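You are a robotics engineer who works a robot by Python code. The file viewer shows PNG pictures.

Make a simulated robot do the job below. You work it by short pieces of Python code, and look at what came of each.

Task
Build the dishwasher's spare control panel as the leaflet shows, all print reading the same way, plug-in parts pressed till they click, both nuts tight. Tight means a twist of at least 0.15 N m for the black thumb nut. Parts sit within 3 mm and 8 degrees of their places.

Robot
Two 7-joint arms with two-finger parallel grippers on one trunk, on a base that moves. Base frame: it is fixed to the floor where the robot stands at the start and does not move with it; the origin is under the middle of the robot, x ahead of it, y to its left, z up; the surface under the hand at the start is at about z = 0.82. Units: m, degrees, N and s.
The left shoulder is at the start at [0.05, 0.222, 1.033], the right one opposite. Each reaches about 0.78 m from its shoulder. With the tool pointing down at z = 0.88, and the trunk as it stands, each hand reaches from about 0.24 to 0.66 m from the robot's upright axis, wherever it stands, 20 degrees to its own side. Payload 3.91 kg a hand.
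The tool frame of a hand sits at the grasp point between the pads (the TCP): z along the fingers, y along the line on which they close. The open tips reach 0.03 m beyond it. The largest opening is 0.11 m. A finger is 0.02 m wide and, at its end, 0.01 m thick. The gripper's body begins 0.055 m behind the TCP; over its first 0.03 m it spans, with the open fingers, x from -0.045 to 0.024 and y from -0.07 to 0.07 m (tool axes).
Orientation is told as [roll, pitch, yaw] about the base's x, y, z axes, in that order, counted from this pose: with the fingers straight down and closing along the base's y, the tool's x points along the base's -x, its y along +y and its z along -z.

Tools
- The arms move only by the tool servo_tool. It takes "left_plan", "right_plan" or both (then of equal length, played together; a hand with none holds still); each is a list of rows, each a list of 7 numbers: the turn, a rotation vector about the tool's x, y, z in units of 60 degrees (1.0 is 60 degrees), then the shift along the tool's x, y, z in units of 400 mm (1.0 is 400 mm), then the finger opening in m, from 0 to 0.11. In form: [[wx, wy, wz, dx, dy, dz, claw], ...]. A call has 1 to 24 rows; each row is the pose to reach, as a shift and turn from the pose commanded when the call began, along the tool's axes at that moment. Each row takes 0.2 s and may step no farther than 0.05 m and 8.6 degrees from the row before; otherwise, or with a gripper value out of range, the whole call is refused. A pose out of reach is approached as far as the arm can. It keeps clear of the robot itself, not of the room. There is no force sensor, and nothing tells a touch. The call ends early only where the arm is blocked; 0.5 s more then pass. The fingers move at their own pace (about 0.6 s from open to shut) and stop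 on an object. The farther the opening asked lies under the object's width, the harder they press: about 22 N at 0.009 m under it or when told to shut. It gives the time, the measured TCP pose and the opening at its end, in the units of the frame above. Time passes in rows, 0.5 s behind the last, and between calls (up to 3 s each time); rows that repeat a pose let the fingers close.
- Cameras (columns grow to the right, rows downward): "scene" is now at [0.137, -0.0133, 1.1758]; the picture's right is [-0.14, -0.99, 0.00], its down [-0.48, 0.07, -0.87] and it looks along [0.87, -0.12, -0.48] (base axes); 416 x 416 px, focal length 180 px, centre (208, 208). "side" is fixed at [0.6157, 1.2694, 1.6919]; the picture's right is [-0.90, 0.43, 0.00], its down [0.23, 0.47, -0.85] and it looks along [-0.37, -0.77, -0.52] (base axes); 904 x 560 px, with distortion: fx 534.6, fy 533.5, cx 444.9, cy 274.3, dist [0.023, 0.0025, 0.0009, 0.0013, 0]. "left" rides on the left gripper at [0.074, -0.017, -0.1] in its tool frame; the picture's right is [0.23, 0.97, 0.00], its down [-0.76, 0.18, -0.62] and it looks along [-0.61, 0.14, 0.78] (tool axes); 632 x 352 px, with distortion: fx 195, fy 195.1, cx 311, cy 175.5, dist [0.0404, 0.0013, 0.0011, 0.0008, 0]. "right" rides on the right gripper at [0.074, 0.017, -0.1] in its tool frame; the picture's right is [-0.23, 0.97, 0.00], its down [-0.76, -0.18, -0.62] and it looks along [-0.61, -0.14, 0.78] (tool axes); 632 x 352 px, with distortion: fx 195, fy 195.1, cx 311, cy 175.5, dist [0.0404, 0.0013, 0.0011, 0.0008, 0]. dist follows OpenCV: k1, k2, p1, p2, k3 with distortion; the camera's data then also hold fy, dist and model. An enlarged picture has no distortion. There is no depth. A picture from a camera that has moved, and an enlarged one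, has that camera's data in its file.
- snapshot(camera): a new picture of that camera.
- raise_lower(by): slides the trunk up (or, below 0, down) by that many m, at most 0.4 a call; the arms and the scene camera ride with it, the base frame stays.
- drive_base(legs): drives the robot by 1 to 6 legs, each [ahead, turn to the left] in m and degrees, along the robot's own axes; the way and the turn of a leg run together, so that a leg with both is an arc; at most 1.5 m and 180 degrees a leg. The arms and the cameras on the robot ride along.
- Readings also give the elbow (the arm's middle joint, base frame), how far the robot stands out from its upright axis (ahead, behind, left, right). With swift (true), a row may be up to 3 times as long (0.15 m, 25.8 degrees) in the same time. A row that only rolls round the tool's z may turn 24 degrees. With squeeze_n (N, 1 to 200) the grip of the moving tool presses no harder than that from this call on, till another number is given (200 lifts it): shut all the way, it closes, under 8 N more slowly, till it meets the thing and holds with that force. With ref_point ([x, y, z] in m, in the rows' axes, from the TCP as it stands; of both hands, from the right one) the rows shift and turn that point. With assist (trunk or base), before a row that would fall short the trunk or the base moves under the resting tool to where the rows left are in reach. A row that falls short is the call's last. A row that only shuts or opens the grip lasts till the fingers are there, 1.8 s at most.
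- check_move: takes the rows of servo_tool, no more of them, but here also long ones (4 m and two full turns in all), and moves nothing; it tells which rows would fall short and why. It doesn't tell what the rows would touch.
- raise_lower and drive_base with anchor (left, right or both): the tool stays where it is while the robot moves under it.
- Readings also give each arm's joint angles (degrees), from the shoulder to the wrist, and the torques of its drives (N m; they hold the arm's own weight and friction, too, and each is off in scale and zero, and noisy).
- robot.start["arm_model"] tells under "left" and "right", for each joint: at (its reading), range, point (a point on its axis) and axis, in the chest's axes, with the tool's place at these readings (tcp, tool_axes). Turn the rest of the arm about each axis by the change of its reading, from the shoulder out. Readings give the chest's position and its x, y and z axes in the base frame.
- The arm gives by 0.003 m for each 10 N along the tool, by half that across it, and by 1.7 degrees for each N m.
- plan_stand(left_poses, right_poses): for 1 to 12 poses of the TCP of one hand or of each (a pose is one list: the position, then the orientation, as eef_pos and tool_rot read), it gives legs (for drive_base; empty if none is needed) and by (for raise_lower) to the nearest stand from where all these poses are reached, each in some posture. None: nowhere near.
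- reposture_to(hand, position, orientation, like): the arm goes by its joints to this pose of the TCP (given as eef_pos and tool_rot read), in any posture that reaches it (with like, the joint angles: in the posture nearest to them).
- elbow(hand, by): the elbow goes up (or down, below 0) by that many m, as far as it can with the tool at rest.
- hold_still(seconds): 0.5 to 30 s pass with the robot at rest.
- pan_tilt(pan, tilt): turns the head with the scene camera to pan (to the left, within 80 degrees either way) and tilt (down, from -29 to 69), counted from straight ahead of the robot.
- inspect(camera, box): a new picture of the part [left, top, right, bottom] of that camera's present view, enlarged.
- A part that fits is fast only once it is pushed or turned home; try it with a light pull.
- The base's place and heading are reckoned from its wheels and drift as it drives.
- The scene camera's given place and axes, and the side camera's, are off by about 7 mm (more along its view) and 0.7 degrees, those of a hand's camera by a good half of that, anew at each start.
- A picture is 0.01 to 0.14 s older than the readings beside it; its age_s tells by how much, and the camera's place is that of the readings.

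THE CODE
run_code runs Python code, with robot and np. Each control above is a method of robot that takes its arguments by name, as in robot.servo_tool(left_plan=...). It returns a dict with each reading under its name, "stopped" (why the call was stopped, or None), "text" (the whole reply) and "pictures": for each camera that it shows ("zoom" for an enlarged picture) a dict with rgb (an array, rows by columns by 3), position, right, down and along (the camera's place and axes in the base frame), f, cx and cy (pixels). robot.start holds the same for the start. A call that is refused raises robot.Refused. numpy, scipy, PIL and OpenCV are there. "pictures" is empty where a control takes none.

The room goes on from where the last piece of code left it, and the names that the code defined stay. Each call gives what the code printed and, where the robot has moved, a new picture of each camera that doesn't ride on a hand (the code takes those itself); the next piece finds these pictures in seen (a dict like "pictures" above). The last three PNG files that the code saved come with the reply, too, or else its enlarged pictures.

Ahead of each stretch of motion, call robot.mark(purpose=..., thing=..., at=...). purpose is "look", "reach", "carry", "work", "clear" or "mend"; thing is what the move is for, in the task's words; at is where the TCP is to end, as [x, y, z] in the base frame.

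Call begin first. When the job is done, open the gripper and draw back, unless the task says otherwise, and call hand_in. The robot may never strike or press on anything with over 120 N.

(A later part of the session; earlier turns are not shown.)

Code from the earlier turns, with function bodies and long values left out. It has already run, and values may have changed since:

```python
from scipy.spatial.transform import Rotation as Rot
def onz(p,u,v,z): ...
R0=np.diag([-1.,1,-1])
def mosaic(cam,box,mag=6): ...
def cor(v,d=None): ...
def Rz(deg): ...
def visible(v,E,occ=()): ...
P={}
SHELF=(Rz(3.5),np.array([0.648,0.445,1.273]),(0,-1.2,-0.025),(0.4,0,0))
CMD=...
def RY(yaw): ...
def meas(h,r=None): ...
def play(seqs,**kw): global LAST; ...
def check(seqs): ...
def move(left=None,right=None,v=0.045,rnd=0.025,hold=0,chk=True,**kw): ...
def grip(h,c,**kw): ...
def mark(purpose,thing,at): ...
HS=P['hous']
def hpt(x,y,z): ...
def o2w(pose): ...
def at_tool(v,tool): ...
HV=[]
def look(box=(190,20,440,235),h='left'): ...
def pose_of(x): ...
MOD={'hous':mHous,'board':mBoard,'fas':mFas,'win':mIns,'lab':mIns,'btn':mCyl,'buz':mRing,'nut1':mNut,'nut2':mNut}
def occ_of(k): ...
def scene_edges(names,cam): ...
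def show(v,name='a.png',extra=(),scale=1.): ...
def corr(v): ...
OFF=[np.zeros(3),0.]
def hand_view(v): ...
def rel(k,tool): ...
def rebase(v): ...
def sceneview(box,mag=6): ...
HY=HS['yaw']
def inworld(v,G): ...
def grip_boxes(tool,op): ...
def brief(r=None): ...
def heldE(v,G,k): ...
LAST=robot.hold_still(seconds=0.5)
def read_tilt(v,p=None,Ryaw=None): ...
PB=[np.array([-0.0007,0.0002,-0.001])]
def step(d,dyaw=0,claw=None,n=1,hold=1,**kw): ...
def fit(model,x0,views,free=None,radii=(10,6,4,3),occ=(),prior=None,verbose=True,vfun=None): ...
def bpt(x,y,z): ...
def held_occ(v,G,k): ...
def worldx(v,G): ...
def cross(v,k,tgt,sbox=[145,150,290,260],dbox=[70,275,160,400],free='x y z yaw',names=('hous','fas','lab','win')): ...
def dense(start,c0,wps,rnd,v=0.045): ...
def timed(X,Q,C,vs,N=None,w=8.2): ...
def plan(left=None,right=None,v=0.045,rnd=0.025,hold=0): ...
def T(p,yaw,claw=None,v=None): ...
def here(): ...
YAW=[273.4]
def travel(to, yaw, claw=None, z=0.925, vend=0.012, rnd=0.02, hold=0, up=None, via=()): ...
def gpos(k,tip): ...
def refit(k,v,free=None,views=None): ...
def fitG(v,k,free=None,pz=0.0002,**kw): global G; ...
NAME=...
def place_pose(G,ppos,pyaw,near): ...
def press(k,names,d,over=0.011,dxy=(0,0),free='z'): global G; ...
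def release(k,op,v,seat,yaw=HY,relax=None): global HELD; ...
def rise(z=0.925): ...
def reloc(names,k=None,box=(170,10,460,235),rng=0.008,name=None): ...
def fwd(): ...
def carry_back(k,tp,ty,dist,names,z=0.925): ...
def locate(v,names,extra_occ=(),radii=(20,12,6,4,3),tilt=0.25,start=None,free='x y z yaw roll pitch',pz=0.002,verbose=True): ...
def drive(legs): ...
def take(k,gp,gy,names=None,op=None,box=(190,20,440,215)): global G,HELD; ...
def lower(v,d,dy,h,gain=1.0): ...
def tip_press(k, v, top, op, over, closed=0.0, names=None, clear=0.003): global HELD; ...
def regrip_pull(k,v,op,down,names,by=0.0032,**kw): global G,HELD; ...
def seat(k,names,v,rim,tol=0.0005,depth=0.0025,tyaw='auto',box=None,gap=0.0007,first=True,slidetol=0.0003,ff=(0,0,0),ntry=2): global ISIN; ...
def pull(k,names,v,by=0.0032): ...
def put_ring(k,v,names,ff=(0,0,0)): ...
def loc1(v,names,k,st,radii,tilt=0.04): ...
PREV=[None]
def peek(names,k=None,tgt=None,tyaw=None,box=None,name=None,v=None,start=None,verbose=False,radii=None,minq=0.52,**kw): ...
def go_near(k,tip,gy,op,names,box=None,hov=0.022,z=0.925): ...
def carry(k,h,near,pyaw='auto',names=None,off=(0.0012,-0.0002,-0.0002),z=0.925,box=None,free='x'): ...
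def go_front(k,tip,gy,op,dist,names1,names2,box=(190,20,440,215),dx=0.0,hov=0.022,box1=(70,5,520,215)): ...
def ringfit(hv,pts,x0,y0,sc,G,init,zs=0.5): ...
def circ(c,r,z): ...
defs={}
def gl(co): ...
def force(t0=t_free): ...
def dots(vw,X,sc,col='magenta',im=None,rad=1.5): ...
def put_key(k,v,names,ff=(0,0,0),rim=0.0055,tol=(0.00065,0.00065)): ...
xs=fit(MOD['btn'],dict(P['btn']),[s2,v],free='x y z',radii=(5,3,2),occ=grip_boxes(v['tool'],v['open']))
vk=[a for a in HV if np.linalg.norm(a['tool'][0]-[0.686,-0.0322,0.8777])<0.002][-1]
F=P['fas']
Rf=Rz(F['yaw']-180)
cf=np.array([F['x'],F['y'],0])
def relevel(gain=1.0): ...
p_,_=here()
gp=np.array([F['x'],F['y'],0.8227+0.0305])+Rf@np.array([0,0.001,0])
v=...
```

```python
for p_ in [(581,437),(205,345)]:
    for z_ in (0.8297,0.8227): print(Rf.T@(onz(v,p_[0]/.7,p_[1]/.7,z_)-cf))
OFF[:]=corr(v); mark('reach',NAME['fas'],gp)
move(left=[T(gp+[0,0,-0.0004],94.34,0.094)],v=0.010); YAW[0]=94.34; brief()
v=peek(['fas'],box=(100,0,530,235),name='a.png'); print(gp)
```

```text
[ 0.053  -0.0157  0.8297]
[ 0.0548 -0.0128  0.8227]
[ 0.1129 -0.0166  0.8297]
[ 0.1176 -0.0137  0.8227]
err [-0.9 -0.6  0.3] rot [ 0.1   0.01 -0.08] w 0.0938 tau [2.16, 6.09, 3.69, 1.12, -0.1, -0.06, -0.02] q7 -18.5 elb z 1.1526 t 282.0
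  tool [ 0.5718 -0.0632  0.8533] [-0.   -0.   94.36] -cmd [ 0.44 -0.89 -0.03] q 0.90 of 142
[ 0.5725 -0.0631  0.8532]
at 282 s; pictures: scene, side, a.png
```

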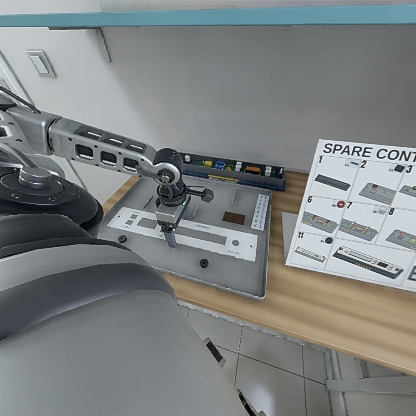

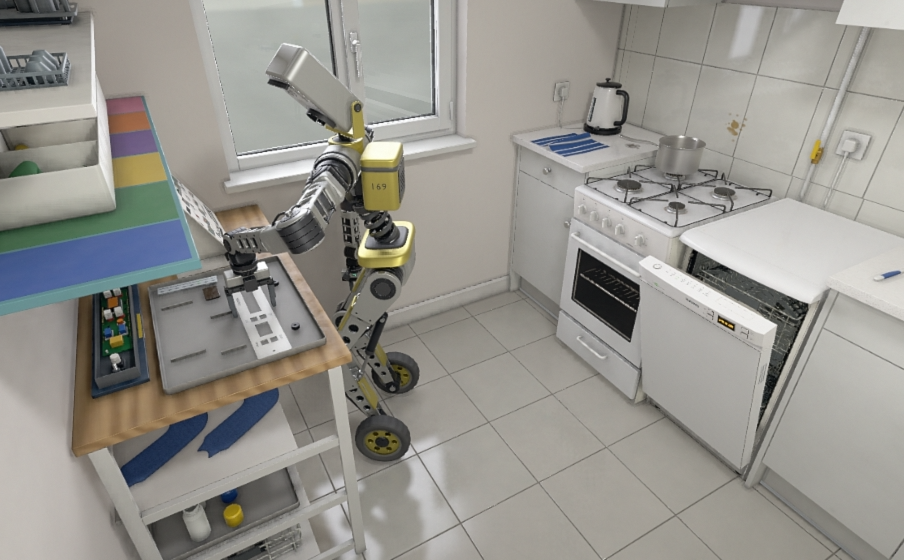

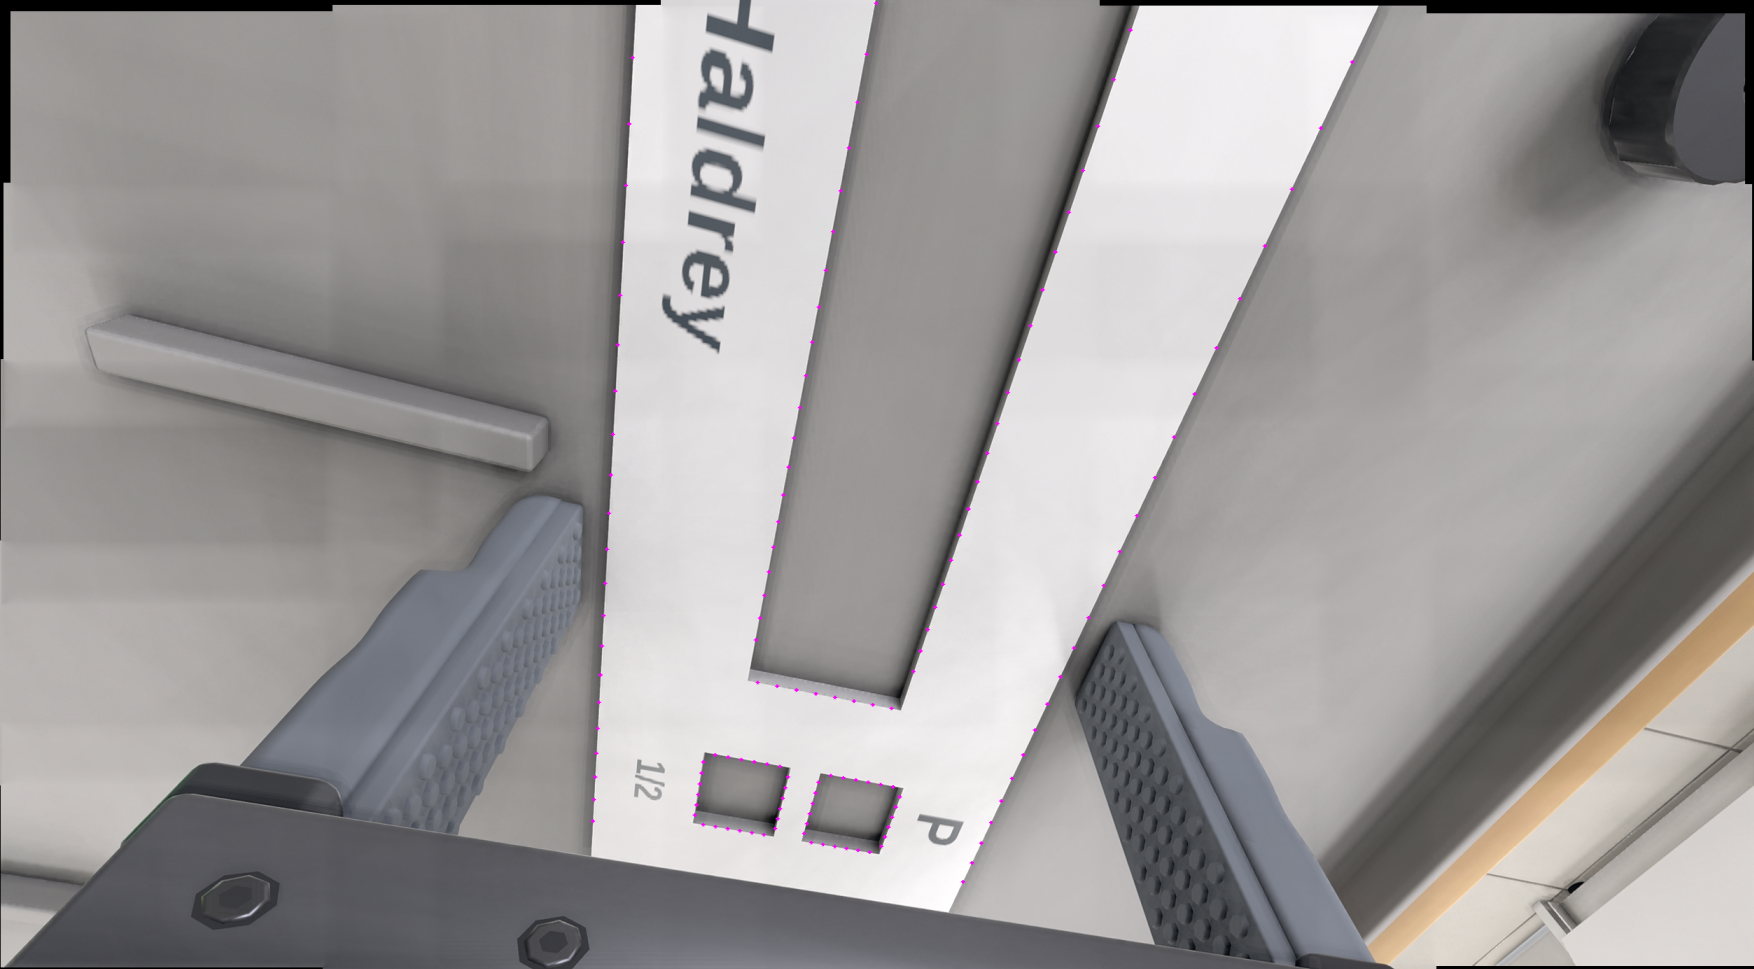

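```python
grip('left',0.0); brief(); HELD={'fas'}
G=rel('fas',v['tool']); print({a:round(G[a]*1000,2) for a in 'xyz'},G['yaw'])
w=look((170,0,460,235)); G=fit(MOD['fas'],dict(G,roll=0,pitch=0),[hand_view(w)],free='x y z yaw roll pitch',radii=(10,6,4,3),occ=grip_boxes((np.zeros(3),RY(0)),w['open'])); G0=dict(G)
assert 0.080<LAST['left_grip_width']<0.086
mark('carry',NAME['fas'],hpt(0,0,0.031))
p_,_=here(); move(left=[T([p_[0],p_[1],0.865],YAW[0],None,0.004),T([p_[0],p_[1],0.89],YAW[0])],v=0.015); brief()
w=look((170,0,460,235)); G=fit(MOD['fas'],G,[hand_view(w)],free='x y z yaw roll pitch',radii=(10,6,4,3),occ=grip_boxes((np.zeros(3),RY(0)),w['open']))
show(w,'a.png',extra=[heldE(w,G,'fas')],scale=0.7) if 'E' in w else dots(w,heldE(w,G,'fas')[:,:3],0.7).save('a.png')
```

```text
err [-0.8 -0.6  0.3] rot [ 0.1   0.01 -0.08] w 0.0834 tau [2.31, 6.52, 3.76, 1.07, 0.07, 0.04, -0.03] q7 -18.5 elb z 1.1526 t 283.0
{'x': np.float64(-0.93), 'y': np.float64(-0.78), 'z': np.float64(-26.87)} 89.9790555278944
x=-0.87(0.08) y=-0.09(0.02) z=-26.80(0.06) yaw=90.02(0.02) roll=-0.03(0.06) pitch=-0.24(0.11) | n 136 / 136 inl 0.93 med 0.44
err [ 1.3 -1.5 -0.8] rot [ 0.1   0.01 -0.08] w 0.0834 tau [2.27, 6.25, 4.15, 0.71, -0.01, 0.04, -0.03] q7 -20.5 elb z 1.1625 t 284.7
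x=-0.89(0.11) y=-0.12(0.02) z=-26.85(0.07) yaw=90.02(0.02) roll=-0.04(0.07) pitch=-0.38(0.12) | n 127 / 136 inl 0.81 med 0.44
at 285 s; pictures: scene, side, a.png
```

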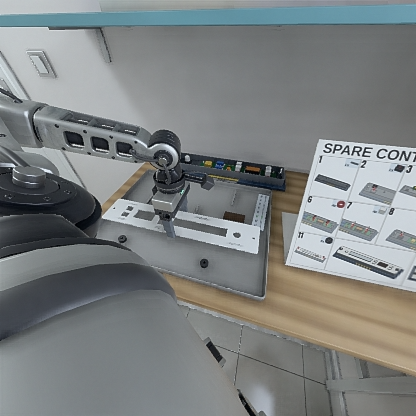

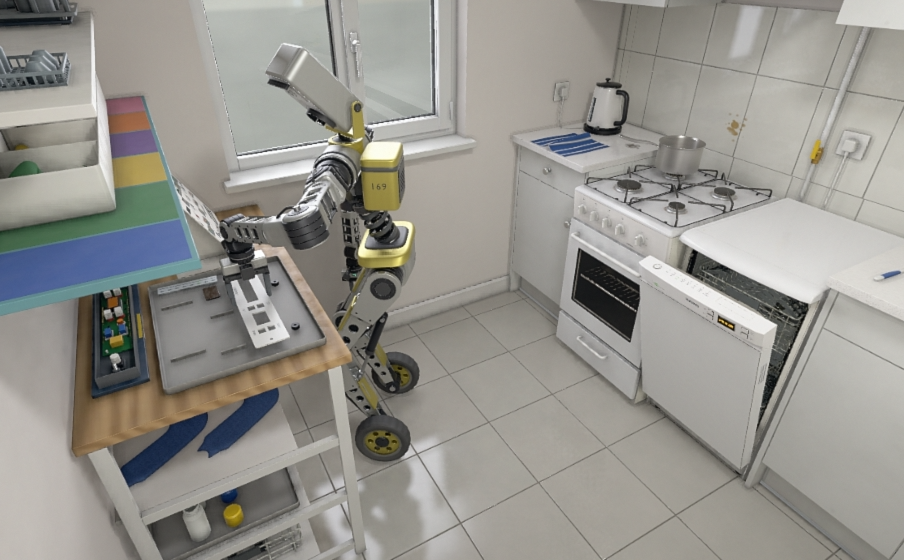

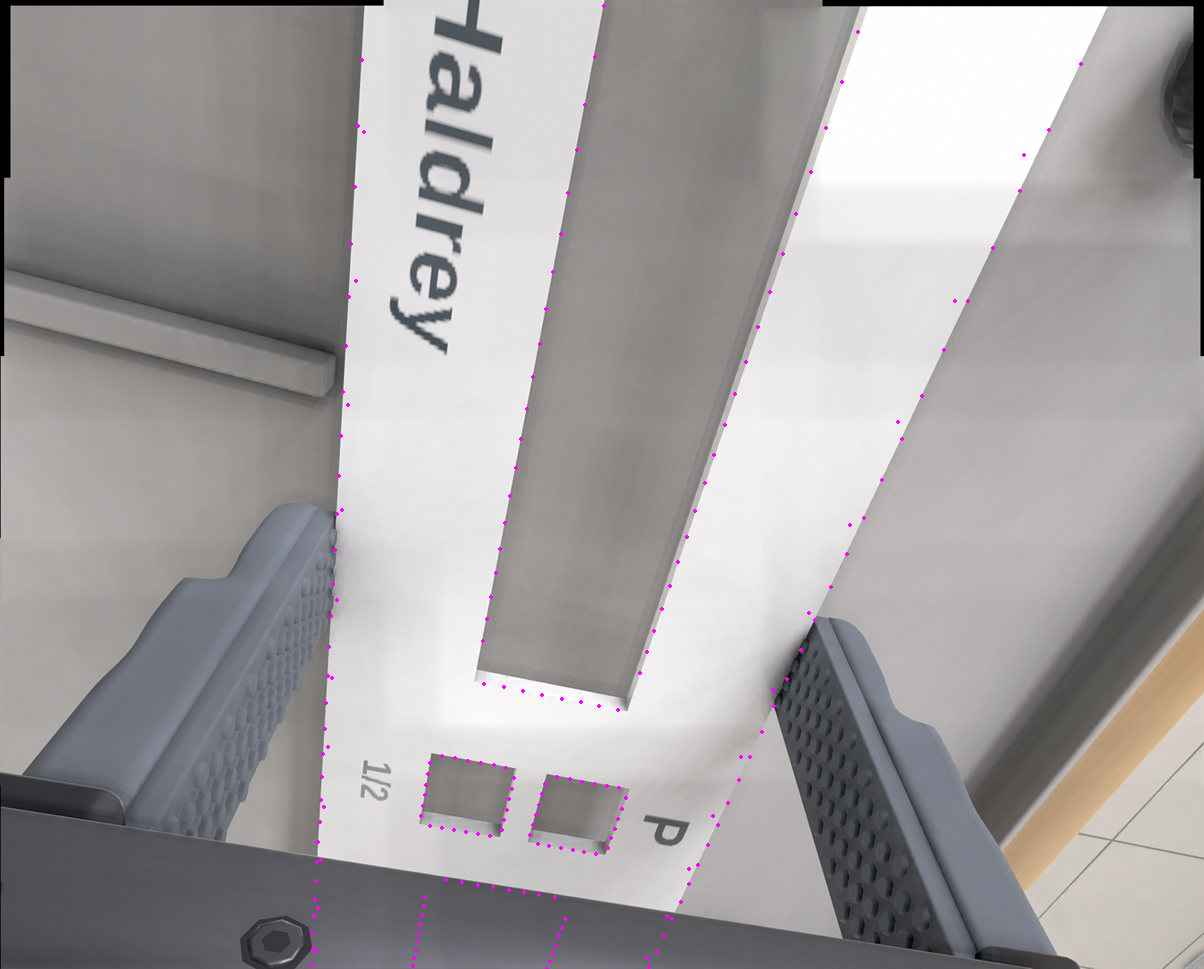

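```python
SEAT=hpt(0,0,0.0037); ty=HY-G['yaw']+360; tp=SEAT-Rz(ty)@np.array([G['x'],G['y'],G['z']]); print(tp,ty)
OFF[:]=[np.zeros(3),0.]; p_,_=here(); q=np.array([tp[0],tp[1],0.928])-fwd()*0.07; y0_=YAW[0]
wps=[T([p_[0],p_[1],0.905],y0_),T([0.595,-0.060,0.928],y0_+22),T([0.635,-0.056,0.928],y0_+62),T([0.70,-0.056,0.928],y0_+118),T([0.785,-0.066,0.928],y0_+158),T(q,ty)]
seqs=plan(wps,None,0.035,0.02,0); print(len(seqs['left']),check(seqs))
mx=[]
for p_,R_,c_ in seqs['left']:
    pw,Rw=o2w((p_,R_)); C=np.array([pw+Rw@np.array([a,b,0.03]) for a in(-.222,.222) for b in(-.042,.042)])
    mx.append((C[:,0].max(),C[:,0].min(),C[:,1].min(),C[C[:,1].argmin(),0],C[:,2].min()))
print(np.array(mx).round(3)); print(LAST['stands out'])
```

```text
[ 0.9079 -0.1097  0.8933] 273.37913722860515
24 True
[[ 0.639  0.511 -0.287  0.555  0.877]
 [ 0.674  0.488 -0.287  0.593  0.885]
 [ 0.711  0.47  -0.282  0.633  0.892]
 [ 0.745  0.454 -0.274  0.672  0.896]
 [ 0.774  0.438 -0.261  0.707  0.897]
 [ 0.801  0.427 -0.244  0.742  0.898]
 [ 0.824  0.419 -0.224  0.774  0.898]
 [ 0.844  0.415 -0.201  0.803  0.898]
 [ 0.86   0.416 -0.176  0.83   0.898]
 [ 0.873  0.421 -0.148  0.854  0.898]
 [ 0.881  0.431 -0.118  0.873  0.898]
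 [ 0.889  0.442 -0.108  0.446  0.898]
 [ 0.901  0.449 -0.138  0.464  0.898]
 [ 0.908  0.46  -0.166  0.486  0.898]
 [ 0.911  0.475 -0.192  0.512  0.898]
 [ 0.911  0.497 -0.216  0.544  0.898]
 [ 0.914  0.528 -0.238  0.584  0.898]
 [ 0.912  0.562 -0.257  0.627  0.898]
 [ 0.908  0.6   -0.273  0.672  0.898]
 [ 0.9    0.641 -0.284  0.718  0.898]
 [ 0.892  0.686 -0.292  0.767  0.898]
 [ 0.886  0.738 -0.296  0.821  0.898]
 [ 0.879  0.791 -0.297  0.875  0.898]
 [ 0.902  0.791 -0.3    0.818  0.898]]
[0.336, 0.293, 0.582, 0.434]
at 285 s; pictures: scene, side
```

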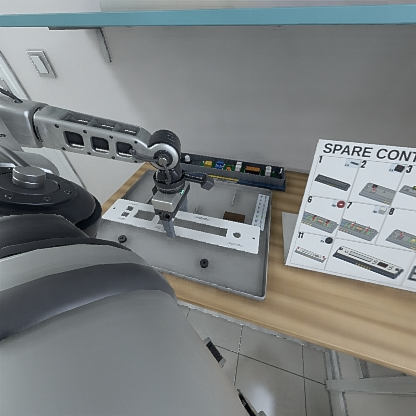

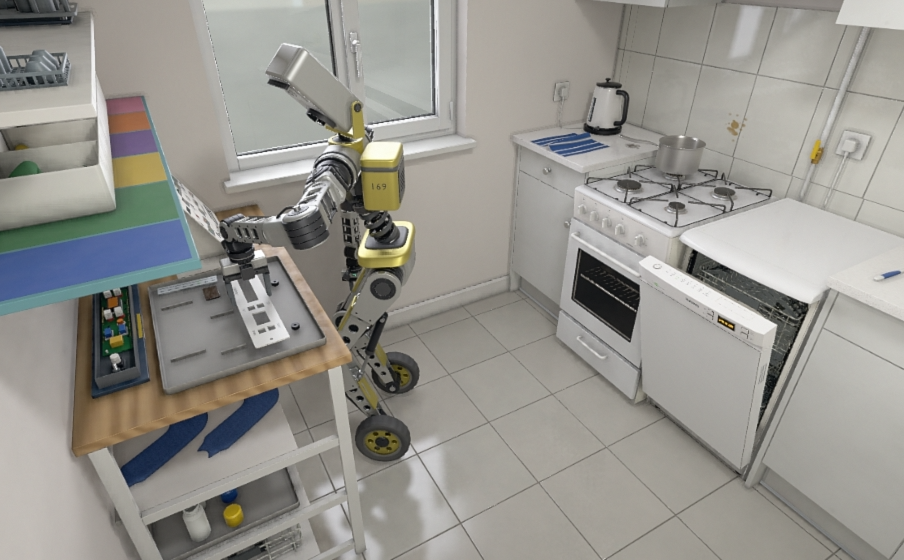

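```python
mark('carry',NAME['fas'],[tp[0],tp[1],0.928])
play(seqs); YAW[0]=ty; brief()
assert LAST['left_grip_width']>0.08
drive([[0.07,0]]); brief()
v=look((100,0,530,235)); g=fit(MOD['fas'],G,[hand_view(v)],free='x y z yaw roll pitch',radii=(10,6,4,3),occ=grip_boxes((np.zeros(3),RY(0)),v['open']))
v.update(at_tool(v,read_tilt(v)))
im=dots(v,heldE(v,g,'fas')[:,:3],0.6,'cyan'); dots(v,scene_edges(['hous','relA','relB','board'],v['position'])[:,:3],0.6,'magenta',im).save('a.png')
```

```text
err [ 1.2 -1.2 -0.1] rot [ 0.01 -0.2   0.16] w 0.0834 tau [8.69, 4.42, 4.35, 1.77, -0.09, -0.12, 0.03] q7 121.5 elb z 1.0941 t 290.4
base [0.2294, -0.2905, -28.5] chest [0.2273, -0.2931, 1.1358]
err [0.  0.  0.5] rot [ 0.11 -0.19  0.26] w 0.0834 tau [9.09, 3.37, 4.23, 1.4, -0.11, 0.13, -0.03] q7 121.4 elb z 1.095 t 291.6
x=-0.83(0.10) y=-0.12(0.02) z=-26.88(0.07) yaw=90.02(0.02) roll=-0.08(0.06) pitch=-0.46(0.12) | n 109 / 136 inl 0.95 med 0.18
at 292 s; pictures: scene, side, a.png
```

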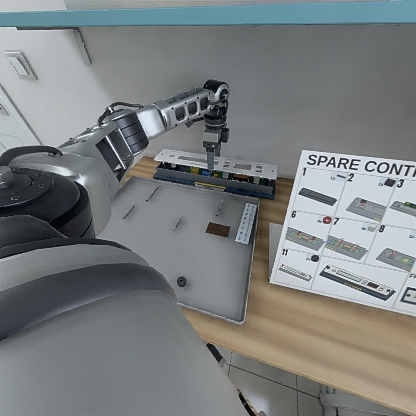

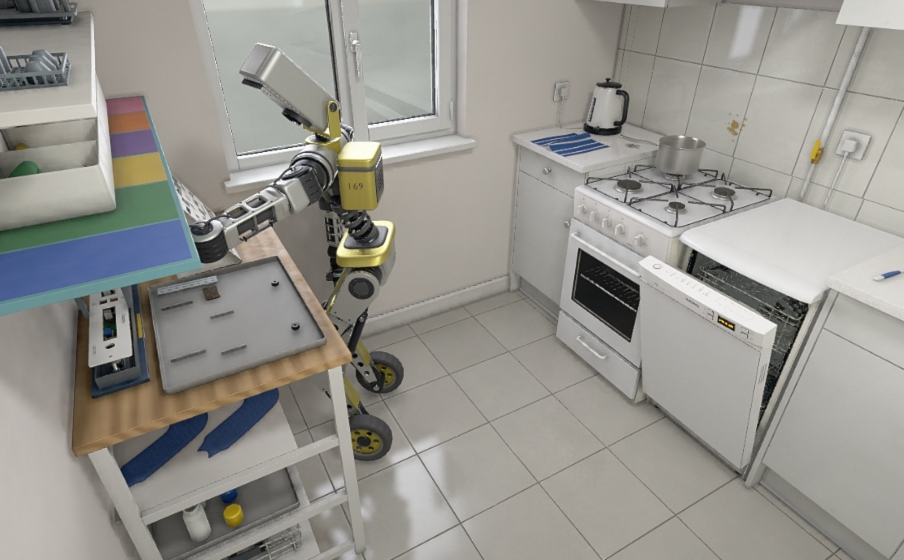

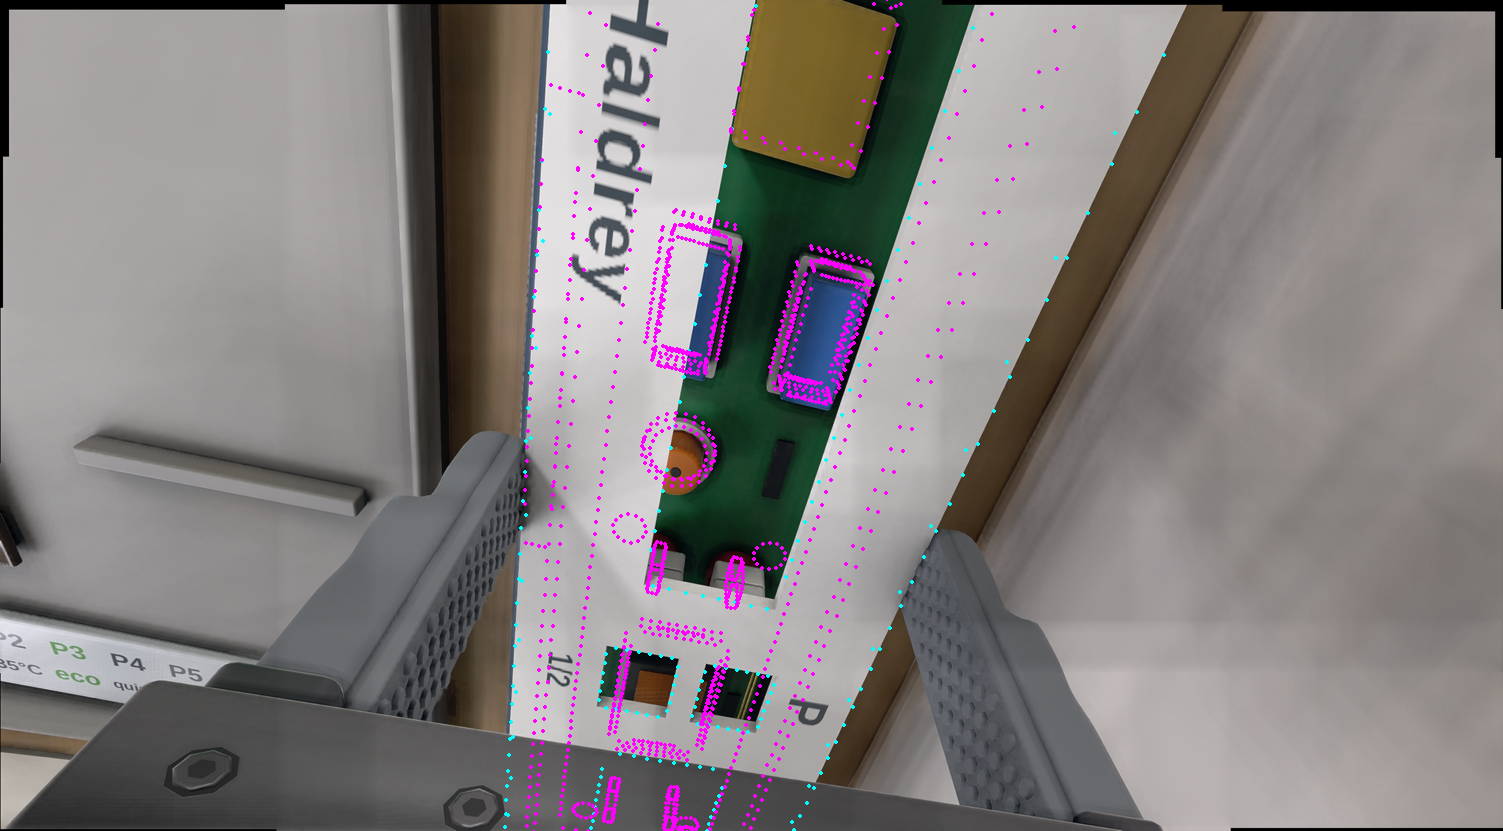

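```python
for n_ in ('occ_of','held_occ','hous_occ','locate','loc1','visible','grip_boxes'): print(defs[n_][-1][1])
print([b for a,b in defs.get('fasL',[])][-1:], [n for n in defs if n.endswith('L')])
G=dict(g)
s1=sceneview([145,135,290,205]); s2=cor(mosaic('side',[75,275,165,400]))
xw=worldx(v,G)
im=dots(s1,MOD['fas'](xw,s1['position'])[:,:3],1.8,'cyan',rad=1); dots(s1,scene_edges(['hous'],s1['position'])[:,:3],1.8,'magenta',im,rad=1).save('b.png')
im=dots(s2,MOD['fas'](xw,s2['position'])[:,:3],1.4,'cyan',rad=1); dots(s2,scene_edges(['hous'],s2['position'])[:,:3],1.4,'magenta',im,rad=1).save('c.png')
```

```text
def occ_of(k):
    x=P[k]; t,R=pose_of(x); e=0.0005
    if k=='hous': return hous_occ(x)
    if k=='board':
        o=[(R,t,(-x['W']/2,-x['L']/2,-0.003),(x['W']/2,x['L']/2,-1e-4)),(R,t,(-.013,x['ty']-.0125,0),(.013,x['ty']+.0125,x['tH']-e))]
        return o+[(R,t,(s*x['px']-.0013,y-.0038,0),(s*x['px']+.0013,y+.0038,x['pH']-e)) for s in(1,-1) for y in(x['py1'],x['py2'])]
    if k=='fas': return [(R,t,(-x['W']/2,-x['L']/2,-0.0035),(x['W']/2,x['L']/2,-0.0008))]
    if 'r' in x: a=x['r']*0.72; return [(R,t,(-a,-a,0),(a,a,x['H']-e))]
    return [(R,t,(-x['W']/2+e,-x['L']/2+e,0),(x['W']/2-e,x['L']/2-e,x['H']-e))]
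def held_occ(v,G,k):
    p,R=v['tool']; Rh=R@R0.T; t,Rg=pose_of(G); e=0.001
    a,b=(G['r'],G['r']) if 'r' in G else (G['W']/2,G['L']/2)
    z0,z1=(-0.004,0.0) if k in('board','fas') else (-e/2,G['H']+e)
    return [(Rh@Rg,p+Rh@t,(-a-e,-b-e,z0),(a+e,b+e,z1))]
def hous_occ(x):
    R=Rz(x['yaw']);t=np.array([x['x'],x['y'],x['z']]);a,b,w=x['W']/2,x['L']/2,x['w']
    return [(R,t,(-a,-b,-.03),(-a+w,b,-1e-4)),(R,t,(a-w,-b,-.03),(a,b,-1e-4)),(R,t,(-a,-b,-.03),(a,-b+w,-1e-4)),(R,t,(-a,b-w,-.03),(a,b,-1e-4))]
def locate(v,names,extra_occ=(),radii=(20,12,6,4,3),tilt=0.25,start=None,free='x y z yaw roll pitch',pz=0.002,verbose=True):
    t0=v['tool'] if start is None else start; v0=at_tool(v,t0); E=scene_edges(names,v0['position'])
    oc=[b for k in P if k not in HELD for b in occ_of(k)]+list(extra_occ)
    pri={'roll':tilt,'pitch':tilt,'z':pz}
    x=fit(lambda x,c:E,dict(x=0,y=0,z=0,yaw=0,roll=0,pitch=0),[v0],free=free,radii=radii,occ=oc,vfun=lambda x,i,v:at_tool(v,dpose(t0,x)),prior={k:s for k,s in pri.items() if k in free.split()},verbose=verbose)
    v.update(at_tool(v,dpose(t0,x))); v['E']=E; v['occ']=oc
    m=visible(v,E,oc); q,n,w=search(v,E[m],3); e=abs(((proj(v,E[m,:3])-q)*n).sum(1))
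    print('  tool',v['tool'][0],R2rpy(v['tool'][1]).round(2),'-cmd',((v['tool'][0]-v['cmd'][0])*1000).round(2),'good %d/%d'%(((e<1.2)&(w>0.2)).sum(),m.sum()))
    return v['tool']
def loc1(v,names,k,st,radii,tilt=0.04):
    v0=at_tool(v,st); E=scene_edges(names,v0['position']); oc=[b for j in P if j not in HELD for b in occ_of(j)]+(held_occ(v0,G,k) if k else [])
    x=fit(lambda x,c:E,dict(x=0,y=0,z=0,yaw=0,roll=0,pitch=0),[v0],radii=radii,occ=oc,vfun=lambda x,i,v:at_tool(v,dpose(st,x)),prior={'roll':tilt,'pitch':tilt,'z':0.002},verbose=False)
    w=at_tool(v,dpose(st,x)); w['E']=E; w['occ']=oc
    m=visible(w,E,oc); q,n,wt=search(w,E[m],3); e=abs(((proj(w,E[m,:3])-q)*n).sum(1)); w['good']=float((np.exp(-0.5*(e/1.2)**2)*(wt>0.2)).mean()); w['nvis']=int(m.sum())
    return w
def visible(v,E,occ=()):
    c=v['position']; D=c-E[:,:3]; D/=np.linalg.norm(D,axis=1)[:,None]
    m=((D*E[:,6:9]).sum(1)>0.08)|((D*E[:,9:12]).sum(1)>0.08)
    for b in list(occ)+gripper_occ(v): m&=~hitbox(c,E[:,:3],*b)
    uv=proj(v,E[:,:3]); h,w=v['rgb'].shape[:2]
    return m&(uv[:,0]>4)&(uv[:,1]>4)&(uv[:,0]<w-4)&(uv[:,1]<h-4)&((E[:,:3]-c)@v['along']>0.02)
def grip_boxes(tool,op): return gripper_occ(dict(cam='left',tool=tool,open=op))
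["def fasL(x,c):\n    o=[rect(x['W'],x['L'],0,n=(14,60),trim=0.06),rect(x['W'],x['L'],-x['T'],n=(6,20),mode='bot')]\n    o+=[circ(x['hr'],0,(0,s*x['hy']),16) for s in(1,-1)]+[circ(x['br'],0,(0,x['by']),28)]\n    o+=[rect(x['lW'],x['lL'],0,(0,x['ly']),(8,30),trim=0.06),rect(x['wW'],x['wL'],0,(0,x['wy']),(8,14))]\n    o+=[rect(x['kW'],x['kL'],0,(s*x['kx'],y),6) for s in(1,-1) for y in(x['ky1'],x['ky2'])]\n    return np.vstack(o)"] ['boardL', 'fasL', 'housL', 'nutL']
at 292 s; pictures: b.png, c.png
```

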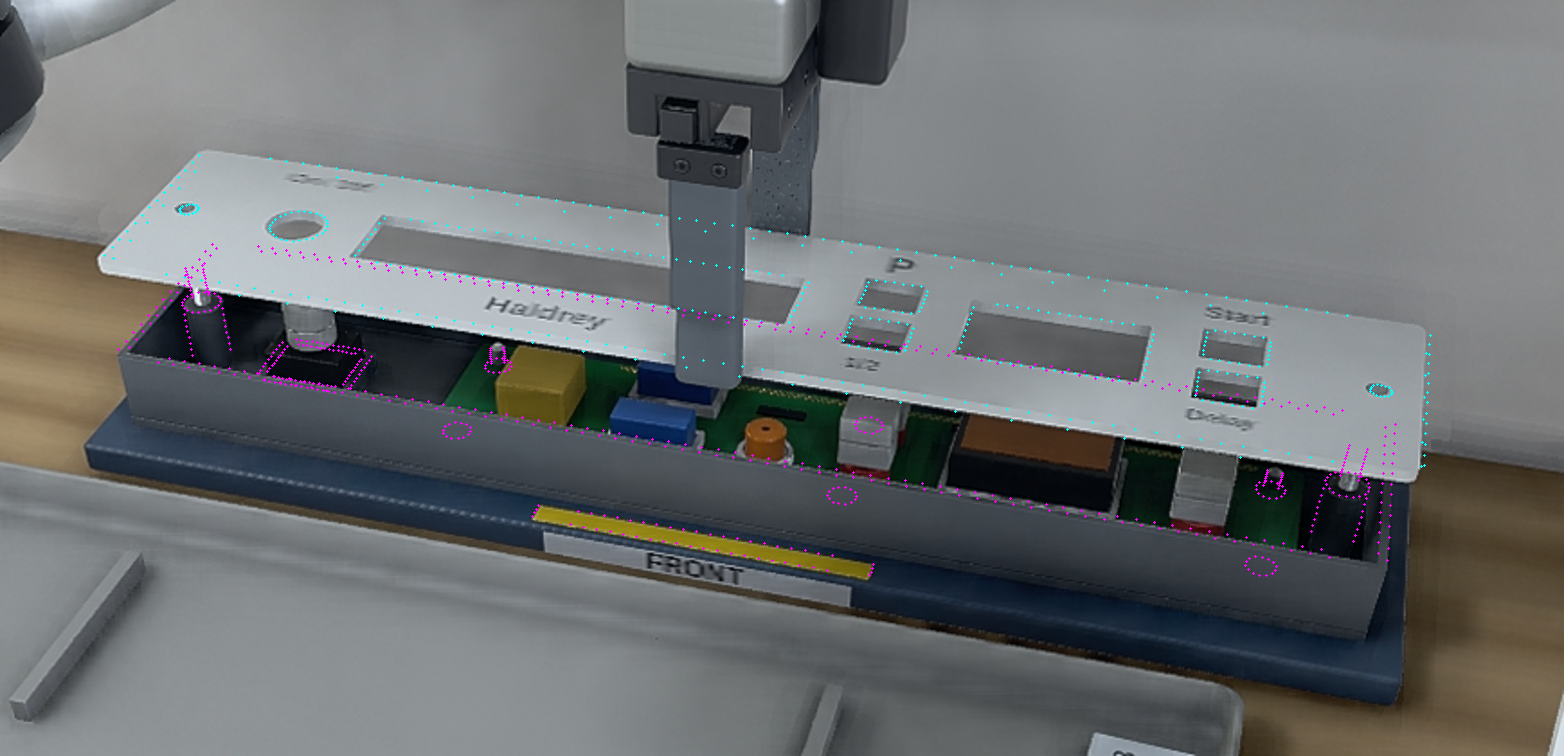

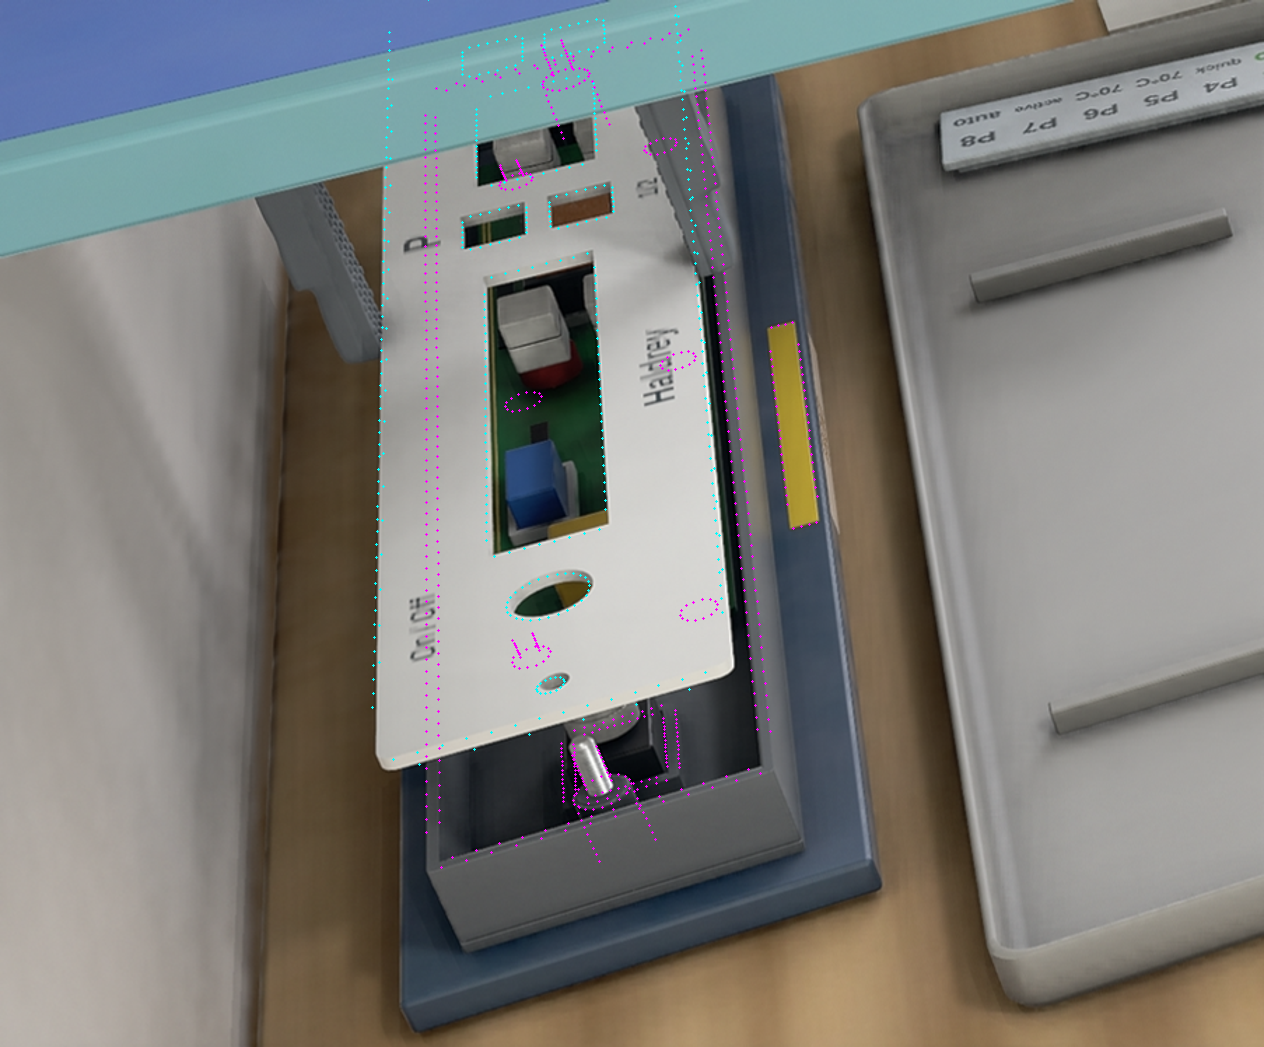

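```python
def sreg(sv,names,oc,radii=(5,3,2)):
    E=scene_edges(names,sv['position'])
    def vf(x,i,v):
        w=dict(v); R=Rot.from_euler('xyz',[x['roll'],x['pitch'],x['yaw']],degrees=True).as_matrix(); w['position']=v['position']+[x['x'],x['y'],x['z']]
        for k in('right','down','along'): w[k]=R@v[k]
        return w
    x=fit(lambda x,c:E,dict(x=0,y=0,z=0,yaw=0,roll=0,pitch=0),[sv],radii=radii,occ=oc,vfun=vf,prior={'x':.002,'y':.002,'z':.0015,'roll':.2,'pitch':.2,'yaw':.3})
    w=vf(x,0,sv); w['E']=E; w['occ']=oc; return w
def fas_err(x):
    t,R=pose_of(x); o=[]
    for s in(1,-1): o.append(Rz(-HY)@(t+R@np.array([0,s*HS['sy'],0])-hpt(0,s*HS['sy'],0.0037))*1000)
    print('   left stud',o[0].round(2),'right stud',o[1].round(2),'yaw',round(x['yaw']-HY,3),'pitch',round(x.get('pitch',0),2)); return o
def fas_fixed(v,xw=None,s1=None,s2=None):
    xw=xw or worldx(v,G); xw['yaw']=(xw['yaw']+180)%360-180
    s1=s1 or sceneview([145,135,290,205]); s2=s2 or cor(mosaic('side',[75,275,165,400]))
    t,R=pose_of(xw); fb=[(R,t,(-.0435,-.223,-.0045),(.0435,.223,.0008))]
    hb=grip_boxes(v['tool'],v['open'])+[(v['tool'][1],v['tool'][0],(-.05,-.075,-.25),(.1,.075,-.055)),SHELF]
    st=[b for k in P if k not in HELD for b in occ_of(k)]
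    s1=sreg(s1,['hous','btn','key3','key4','disp','relB','buz'],st+fb+hb); s2=sreg(s2,['hous','btn','switch','lab'],st+fb+hb)
    xs=fit(MOD['fas'],xw,[s1,s2],free='x y z yaw roll pitch',radii=(7,5,3,2),occ=lambda x:hb+[(pose_of(x)[1],pose_of(x)[0],(-.0415,-.221,-.0033),(.0415,.221,-.0008))])
    print('fixed cameras'); fas_err(xs); return xs,s1,s2
def fas_hand(v,start,names=('board','relA','relB','buz','key1','key3','disp'),radii=(12,8,5,3)):
    # the board as seen through the slot
    for it in range(2):
        v0=at_tool(v,start); t,R=inworld(v0,G); F=G; e=0.0008
        y0,y1=F['ly']-F['lL']/2+e,F['ly']+F['lL']/2-e; a=F['lW']/2-e
        oc=[(R,t,(-.043,-.223,-.004),(-a,.223,0)),(R,t,(a,-.223,-.004),(.043,.223,0)),(R,t,(-a,-.223,-.004),(a,y0,0)),(R,t,(-a,y1,-.004),(a,.223,0))]
        start=locate(v,list(names),oc,radii=radii if it==0 else (4,3),tilt=0.04,start=start,verbose=False)
    x=worldx(v,G); x['yaw']=(x['yaw']+180)%360-180; print('hand camera'); fas_err(x); return x
def tool_of(xs):
    t,R=pose_of(xs); tg,Rg=pose_of(G); Rh=R@Rg.T; return t-Rh@tg,Rh@R0
xs,r1,r2=fas_fixed(v,s1=s1,s2=s2)
xh=fas_hand(v,read_tilt(v,tool_of(xs)[0],tool_of(xs)[1])); show(v,'a.png',scale=0.6)
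im=dots(r1,MOD['fas'](xs,r1['position'])[:,:3],1.8,'cyan',rad=1); dots(r1,r1['E'][visible(r1,r1['E'],r1['occ']),:3],1.8,'magenta',im,rad=1).save('b.png')
im=dots(r2,MOD['fas'](xs,r2['position'])[:,:3],1.4,'cyan',rad=1); dots(r2,r2['E'][visible(r2,r2['E'],r2['occ']),:3],1.4,'magenta',im,rad=1).save('c.png')
```

```text
x=-1.09(0.75) y=1.78(0.79) z=1.04(0.95) yaw=-0.04(0.06) roll=-0.09(0.04) pitch=-0.06(0.10) | n 659 / 688 inl 0.93 med 0.43
x=0.21(1.05) y=-0.42(0.75) z=0.16(1.25) yaw=-0.02(0.02) roll=0.01(0.03) pitch=-0.02(0.06) | n 401 / 434 inl 0.96 med 0.15
x=907.75(0.06) y=-108.99(0.06) z=900.48(0.06) yaw=3.41(0.03) roll=0.15(0.02) pitch=-0.43(0.09) | n 555 / 658 inl 0.97 med 0.21
fixed cameras
   left stud [-0.01 -0.18 34.55] right stud [ 0.08 -0.18 33.45] yaw 0.011 pitch -0.43
  tool [ 0.9078 -0.1095  0.9274] [  0.18   0.08 -86.82] -cmd [-0.48  1.89  1.34] good 247/380
  tool [ 0.9077 -0.1095  0.9274] [  0.19   0.06 -86.82] -cmd [-0.5   1.91  1.32] good 250/380
hand camera
   left stud [ 0.75  0.2  34.  ] right stud [-0.78  0.2  34.13] yaw -0.211 pitch -0.66
at 292 s; pictures: a.png, b.png, c.png
```

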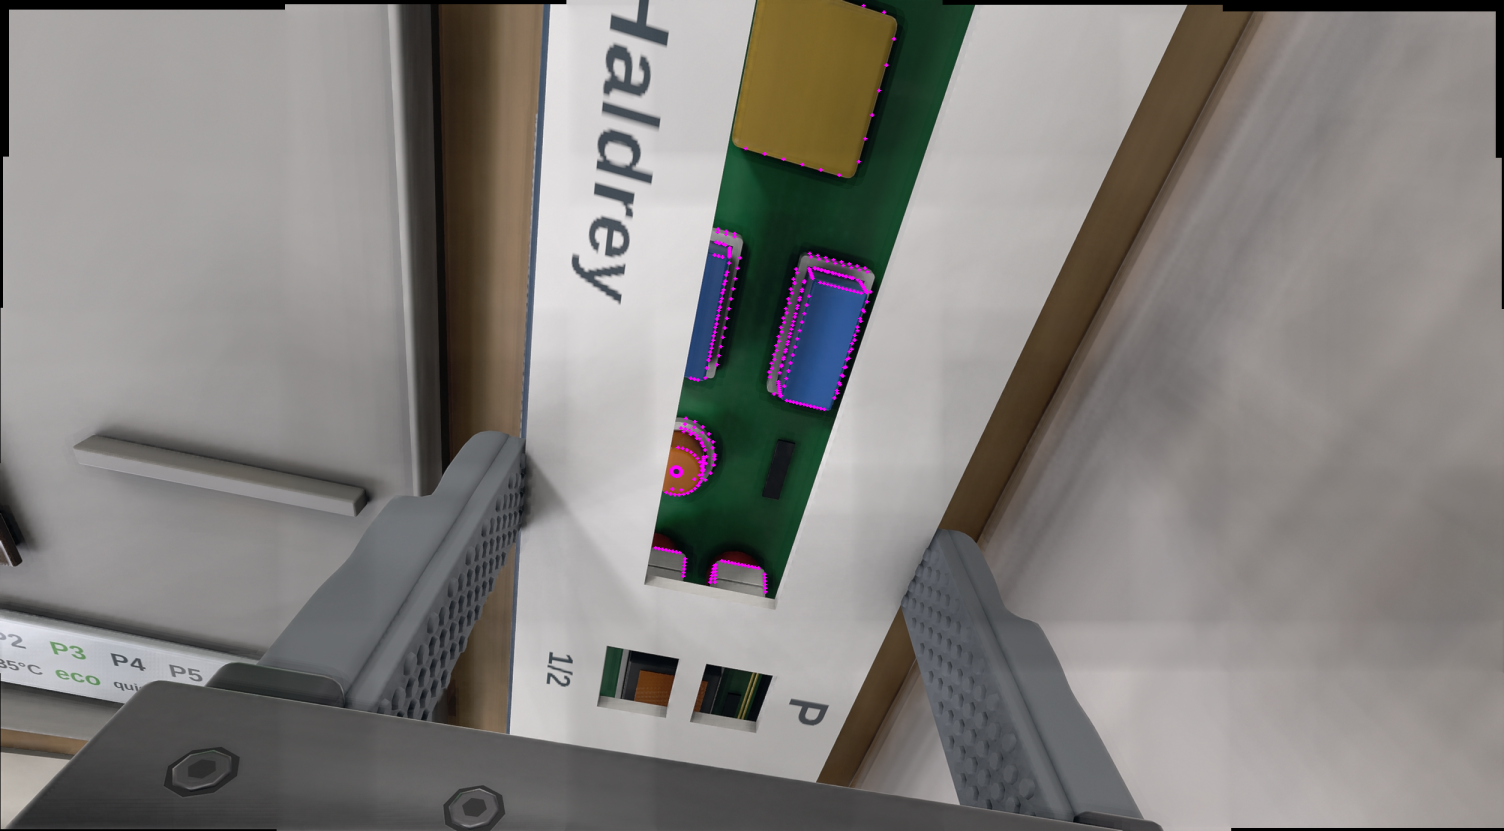

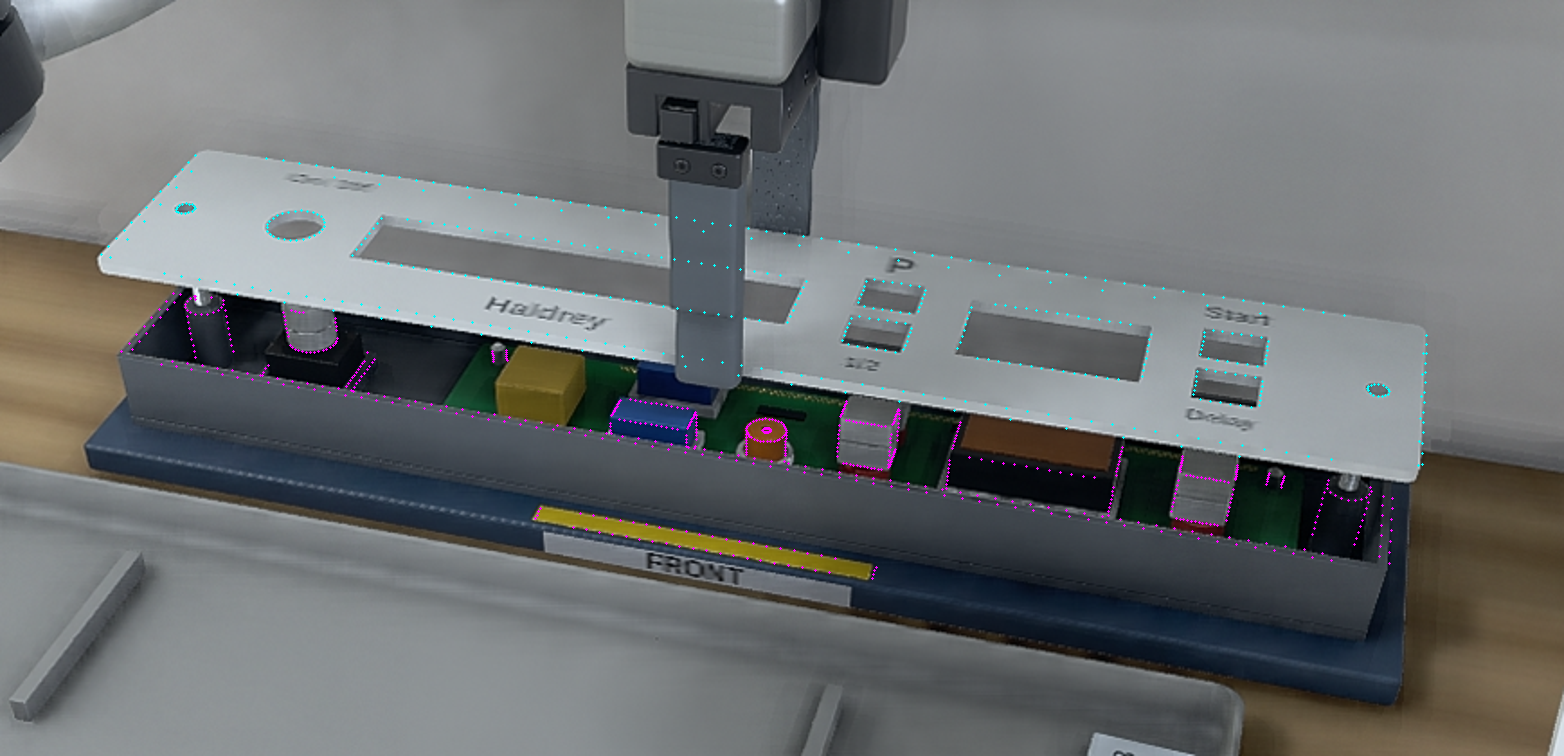

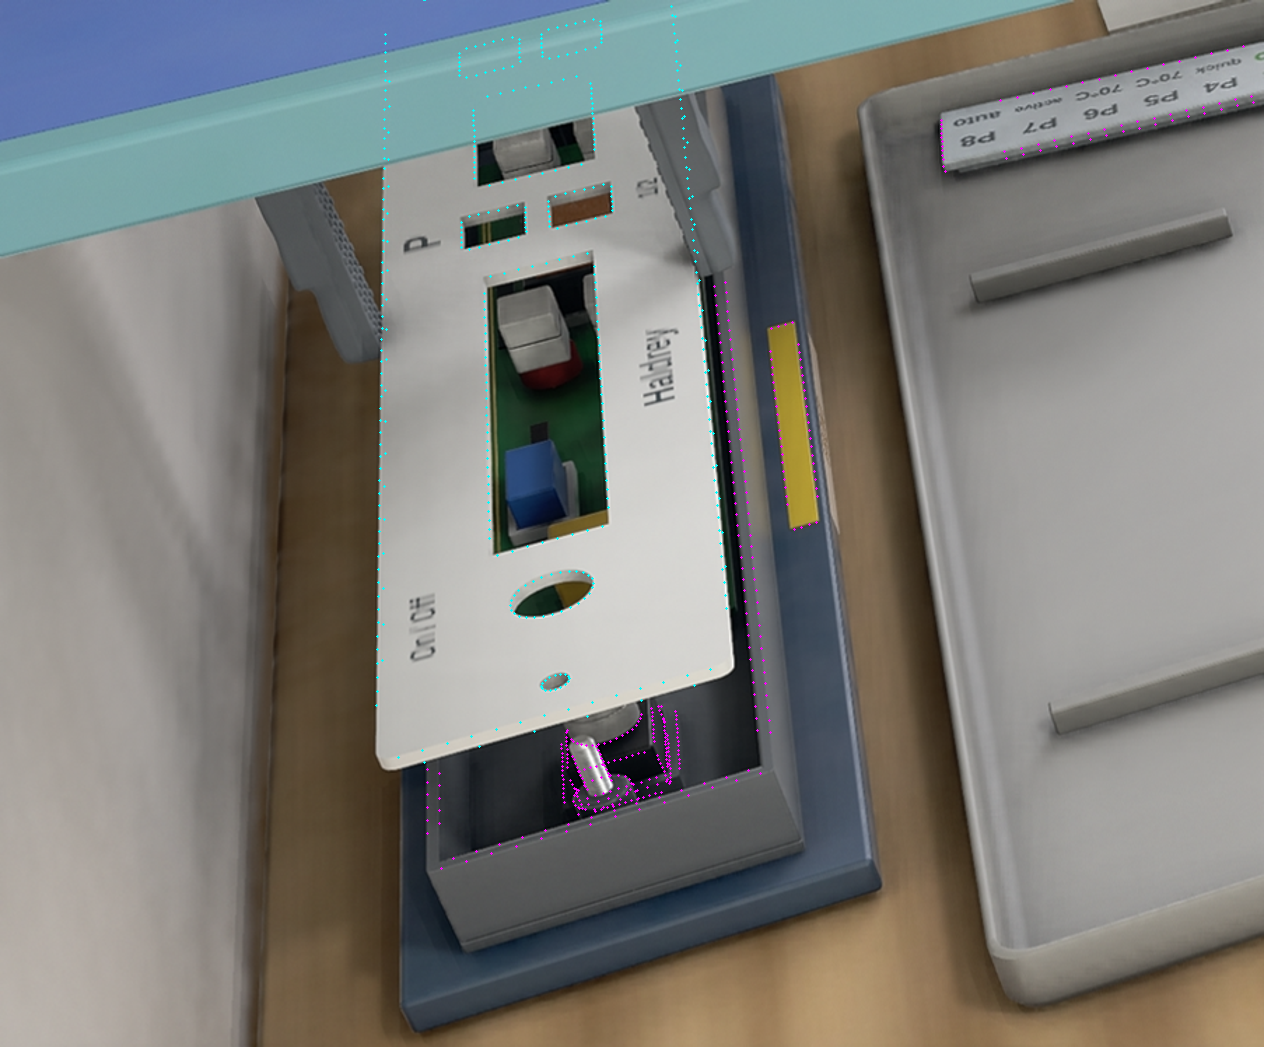

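```python
v.update(at_tool(v,read_tilt(v,*tool_of(xs)))); rebase(v)
def fas_check(dz,xprev,hand=True):
    w=look((170,0,460,235)); x0=dict(xprev,z=xprev['z']+dz); w.update(at_tool(w,read_tilt(w,*tool_of(x0))))
    g=fit(MOD['fas'],G,[hand_view(w)],free='x y z yaw roll pitch',radii=(8,5,3),occ=grip_boxes((np.zeros(3),RY(0)),w['open']))
    xs,r1,r2=fas_fixed(w,x0); w.update(at_tool(w,read_tilt(w,*tool_of(xs))))
    im=dots(r1,MOD['fas'](xs,r1['position'])[:,:3],1.8,'cyan',rad=0.6); im.save('b.png')
    im=dots(r2,MOD['fas'](xs,r2['position'])[:,:3],1.4,'cyan',rad=0.6); im.save('c.png')
    return w,xs
step([0,0,-0.0138],n=5); brief()
v,xs=fas_check(-0.0138,xs)
```

```text
base in world [ 0.2325 -0.2973] dz 0.0005 dyaw -0.14
err [0.1 1.5 1.5] rot [ 0.11 -0.19  0.26] w 0.0834 tau [8.76, 4.9, 4.29, 1.76, 0.01, 0.16, 0.07] q7 121.2 elb z 1.0892 t 293.7
x=-0.89(0.09) y=-0.09(0.02) z=-26.81(0.07) yaw=90.01(0.02) roll=-0.06(0.06) pitch=-0.32(0.11) | n 125 / 136 inl 0.94 med 0.26
x=0.97(0.88) y=0.87(1.06) z=-0.03(0.99) yaw=-0.11(0.08) roll=0.00(0.06) pitch=0.07(0.10) | n 455 / 471 inl 0.92 med 0.32
x=0.14(1.13) y=-0.75(0.84) z=0.21(1.30) yaw=-0.01(0.02) roll=0.02(0.03) pitch=-0.01(0.06) | n 287 / 309 inl 0.97 med 0.12
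x=908.24(0.06) y=-108.54(0.06) z=886.40(0.06) yaw=3.43(0.03) roll=0.13(0.02) pitch=-0.13(0.10) | n 552 / 654 inl 0.98 med 0.25
fixed cameras
   left stud [ 0.45  0.24 20.38] right stud [ 0.66  0.24 19.45] yaw 0.03 pitch -0.13
at 294 s; pictures: scene, side, b.png, c.png
```

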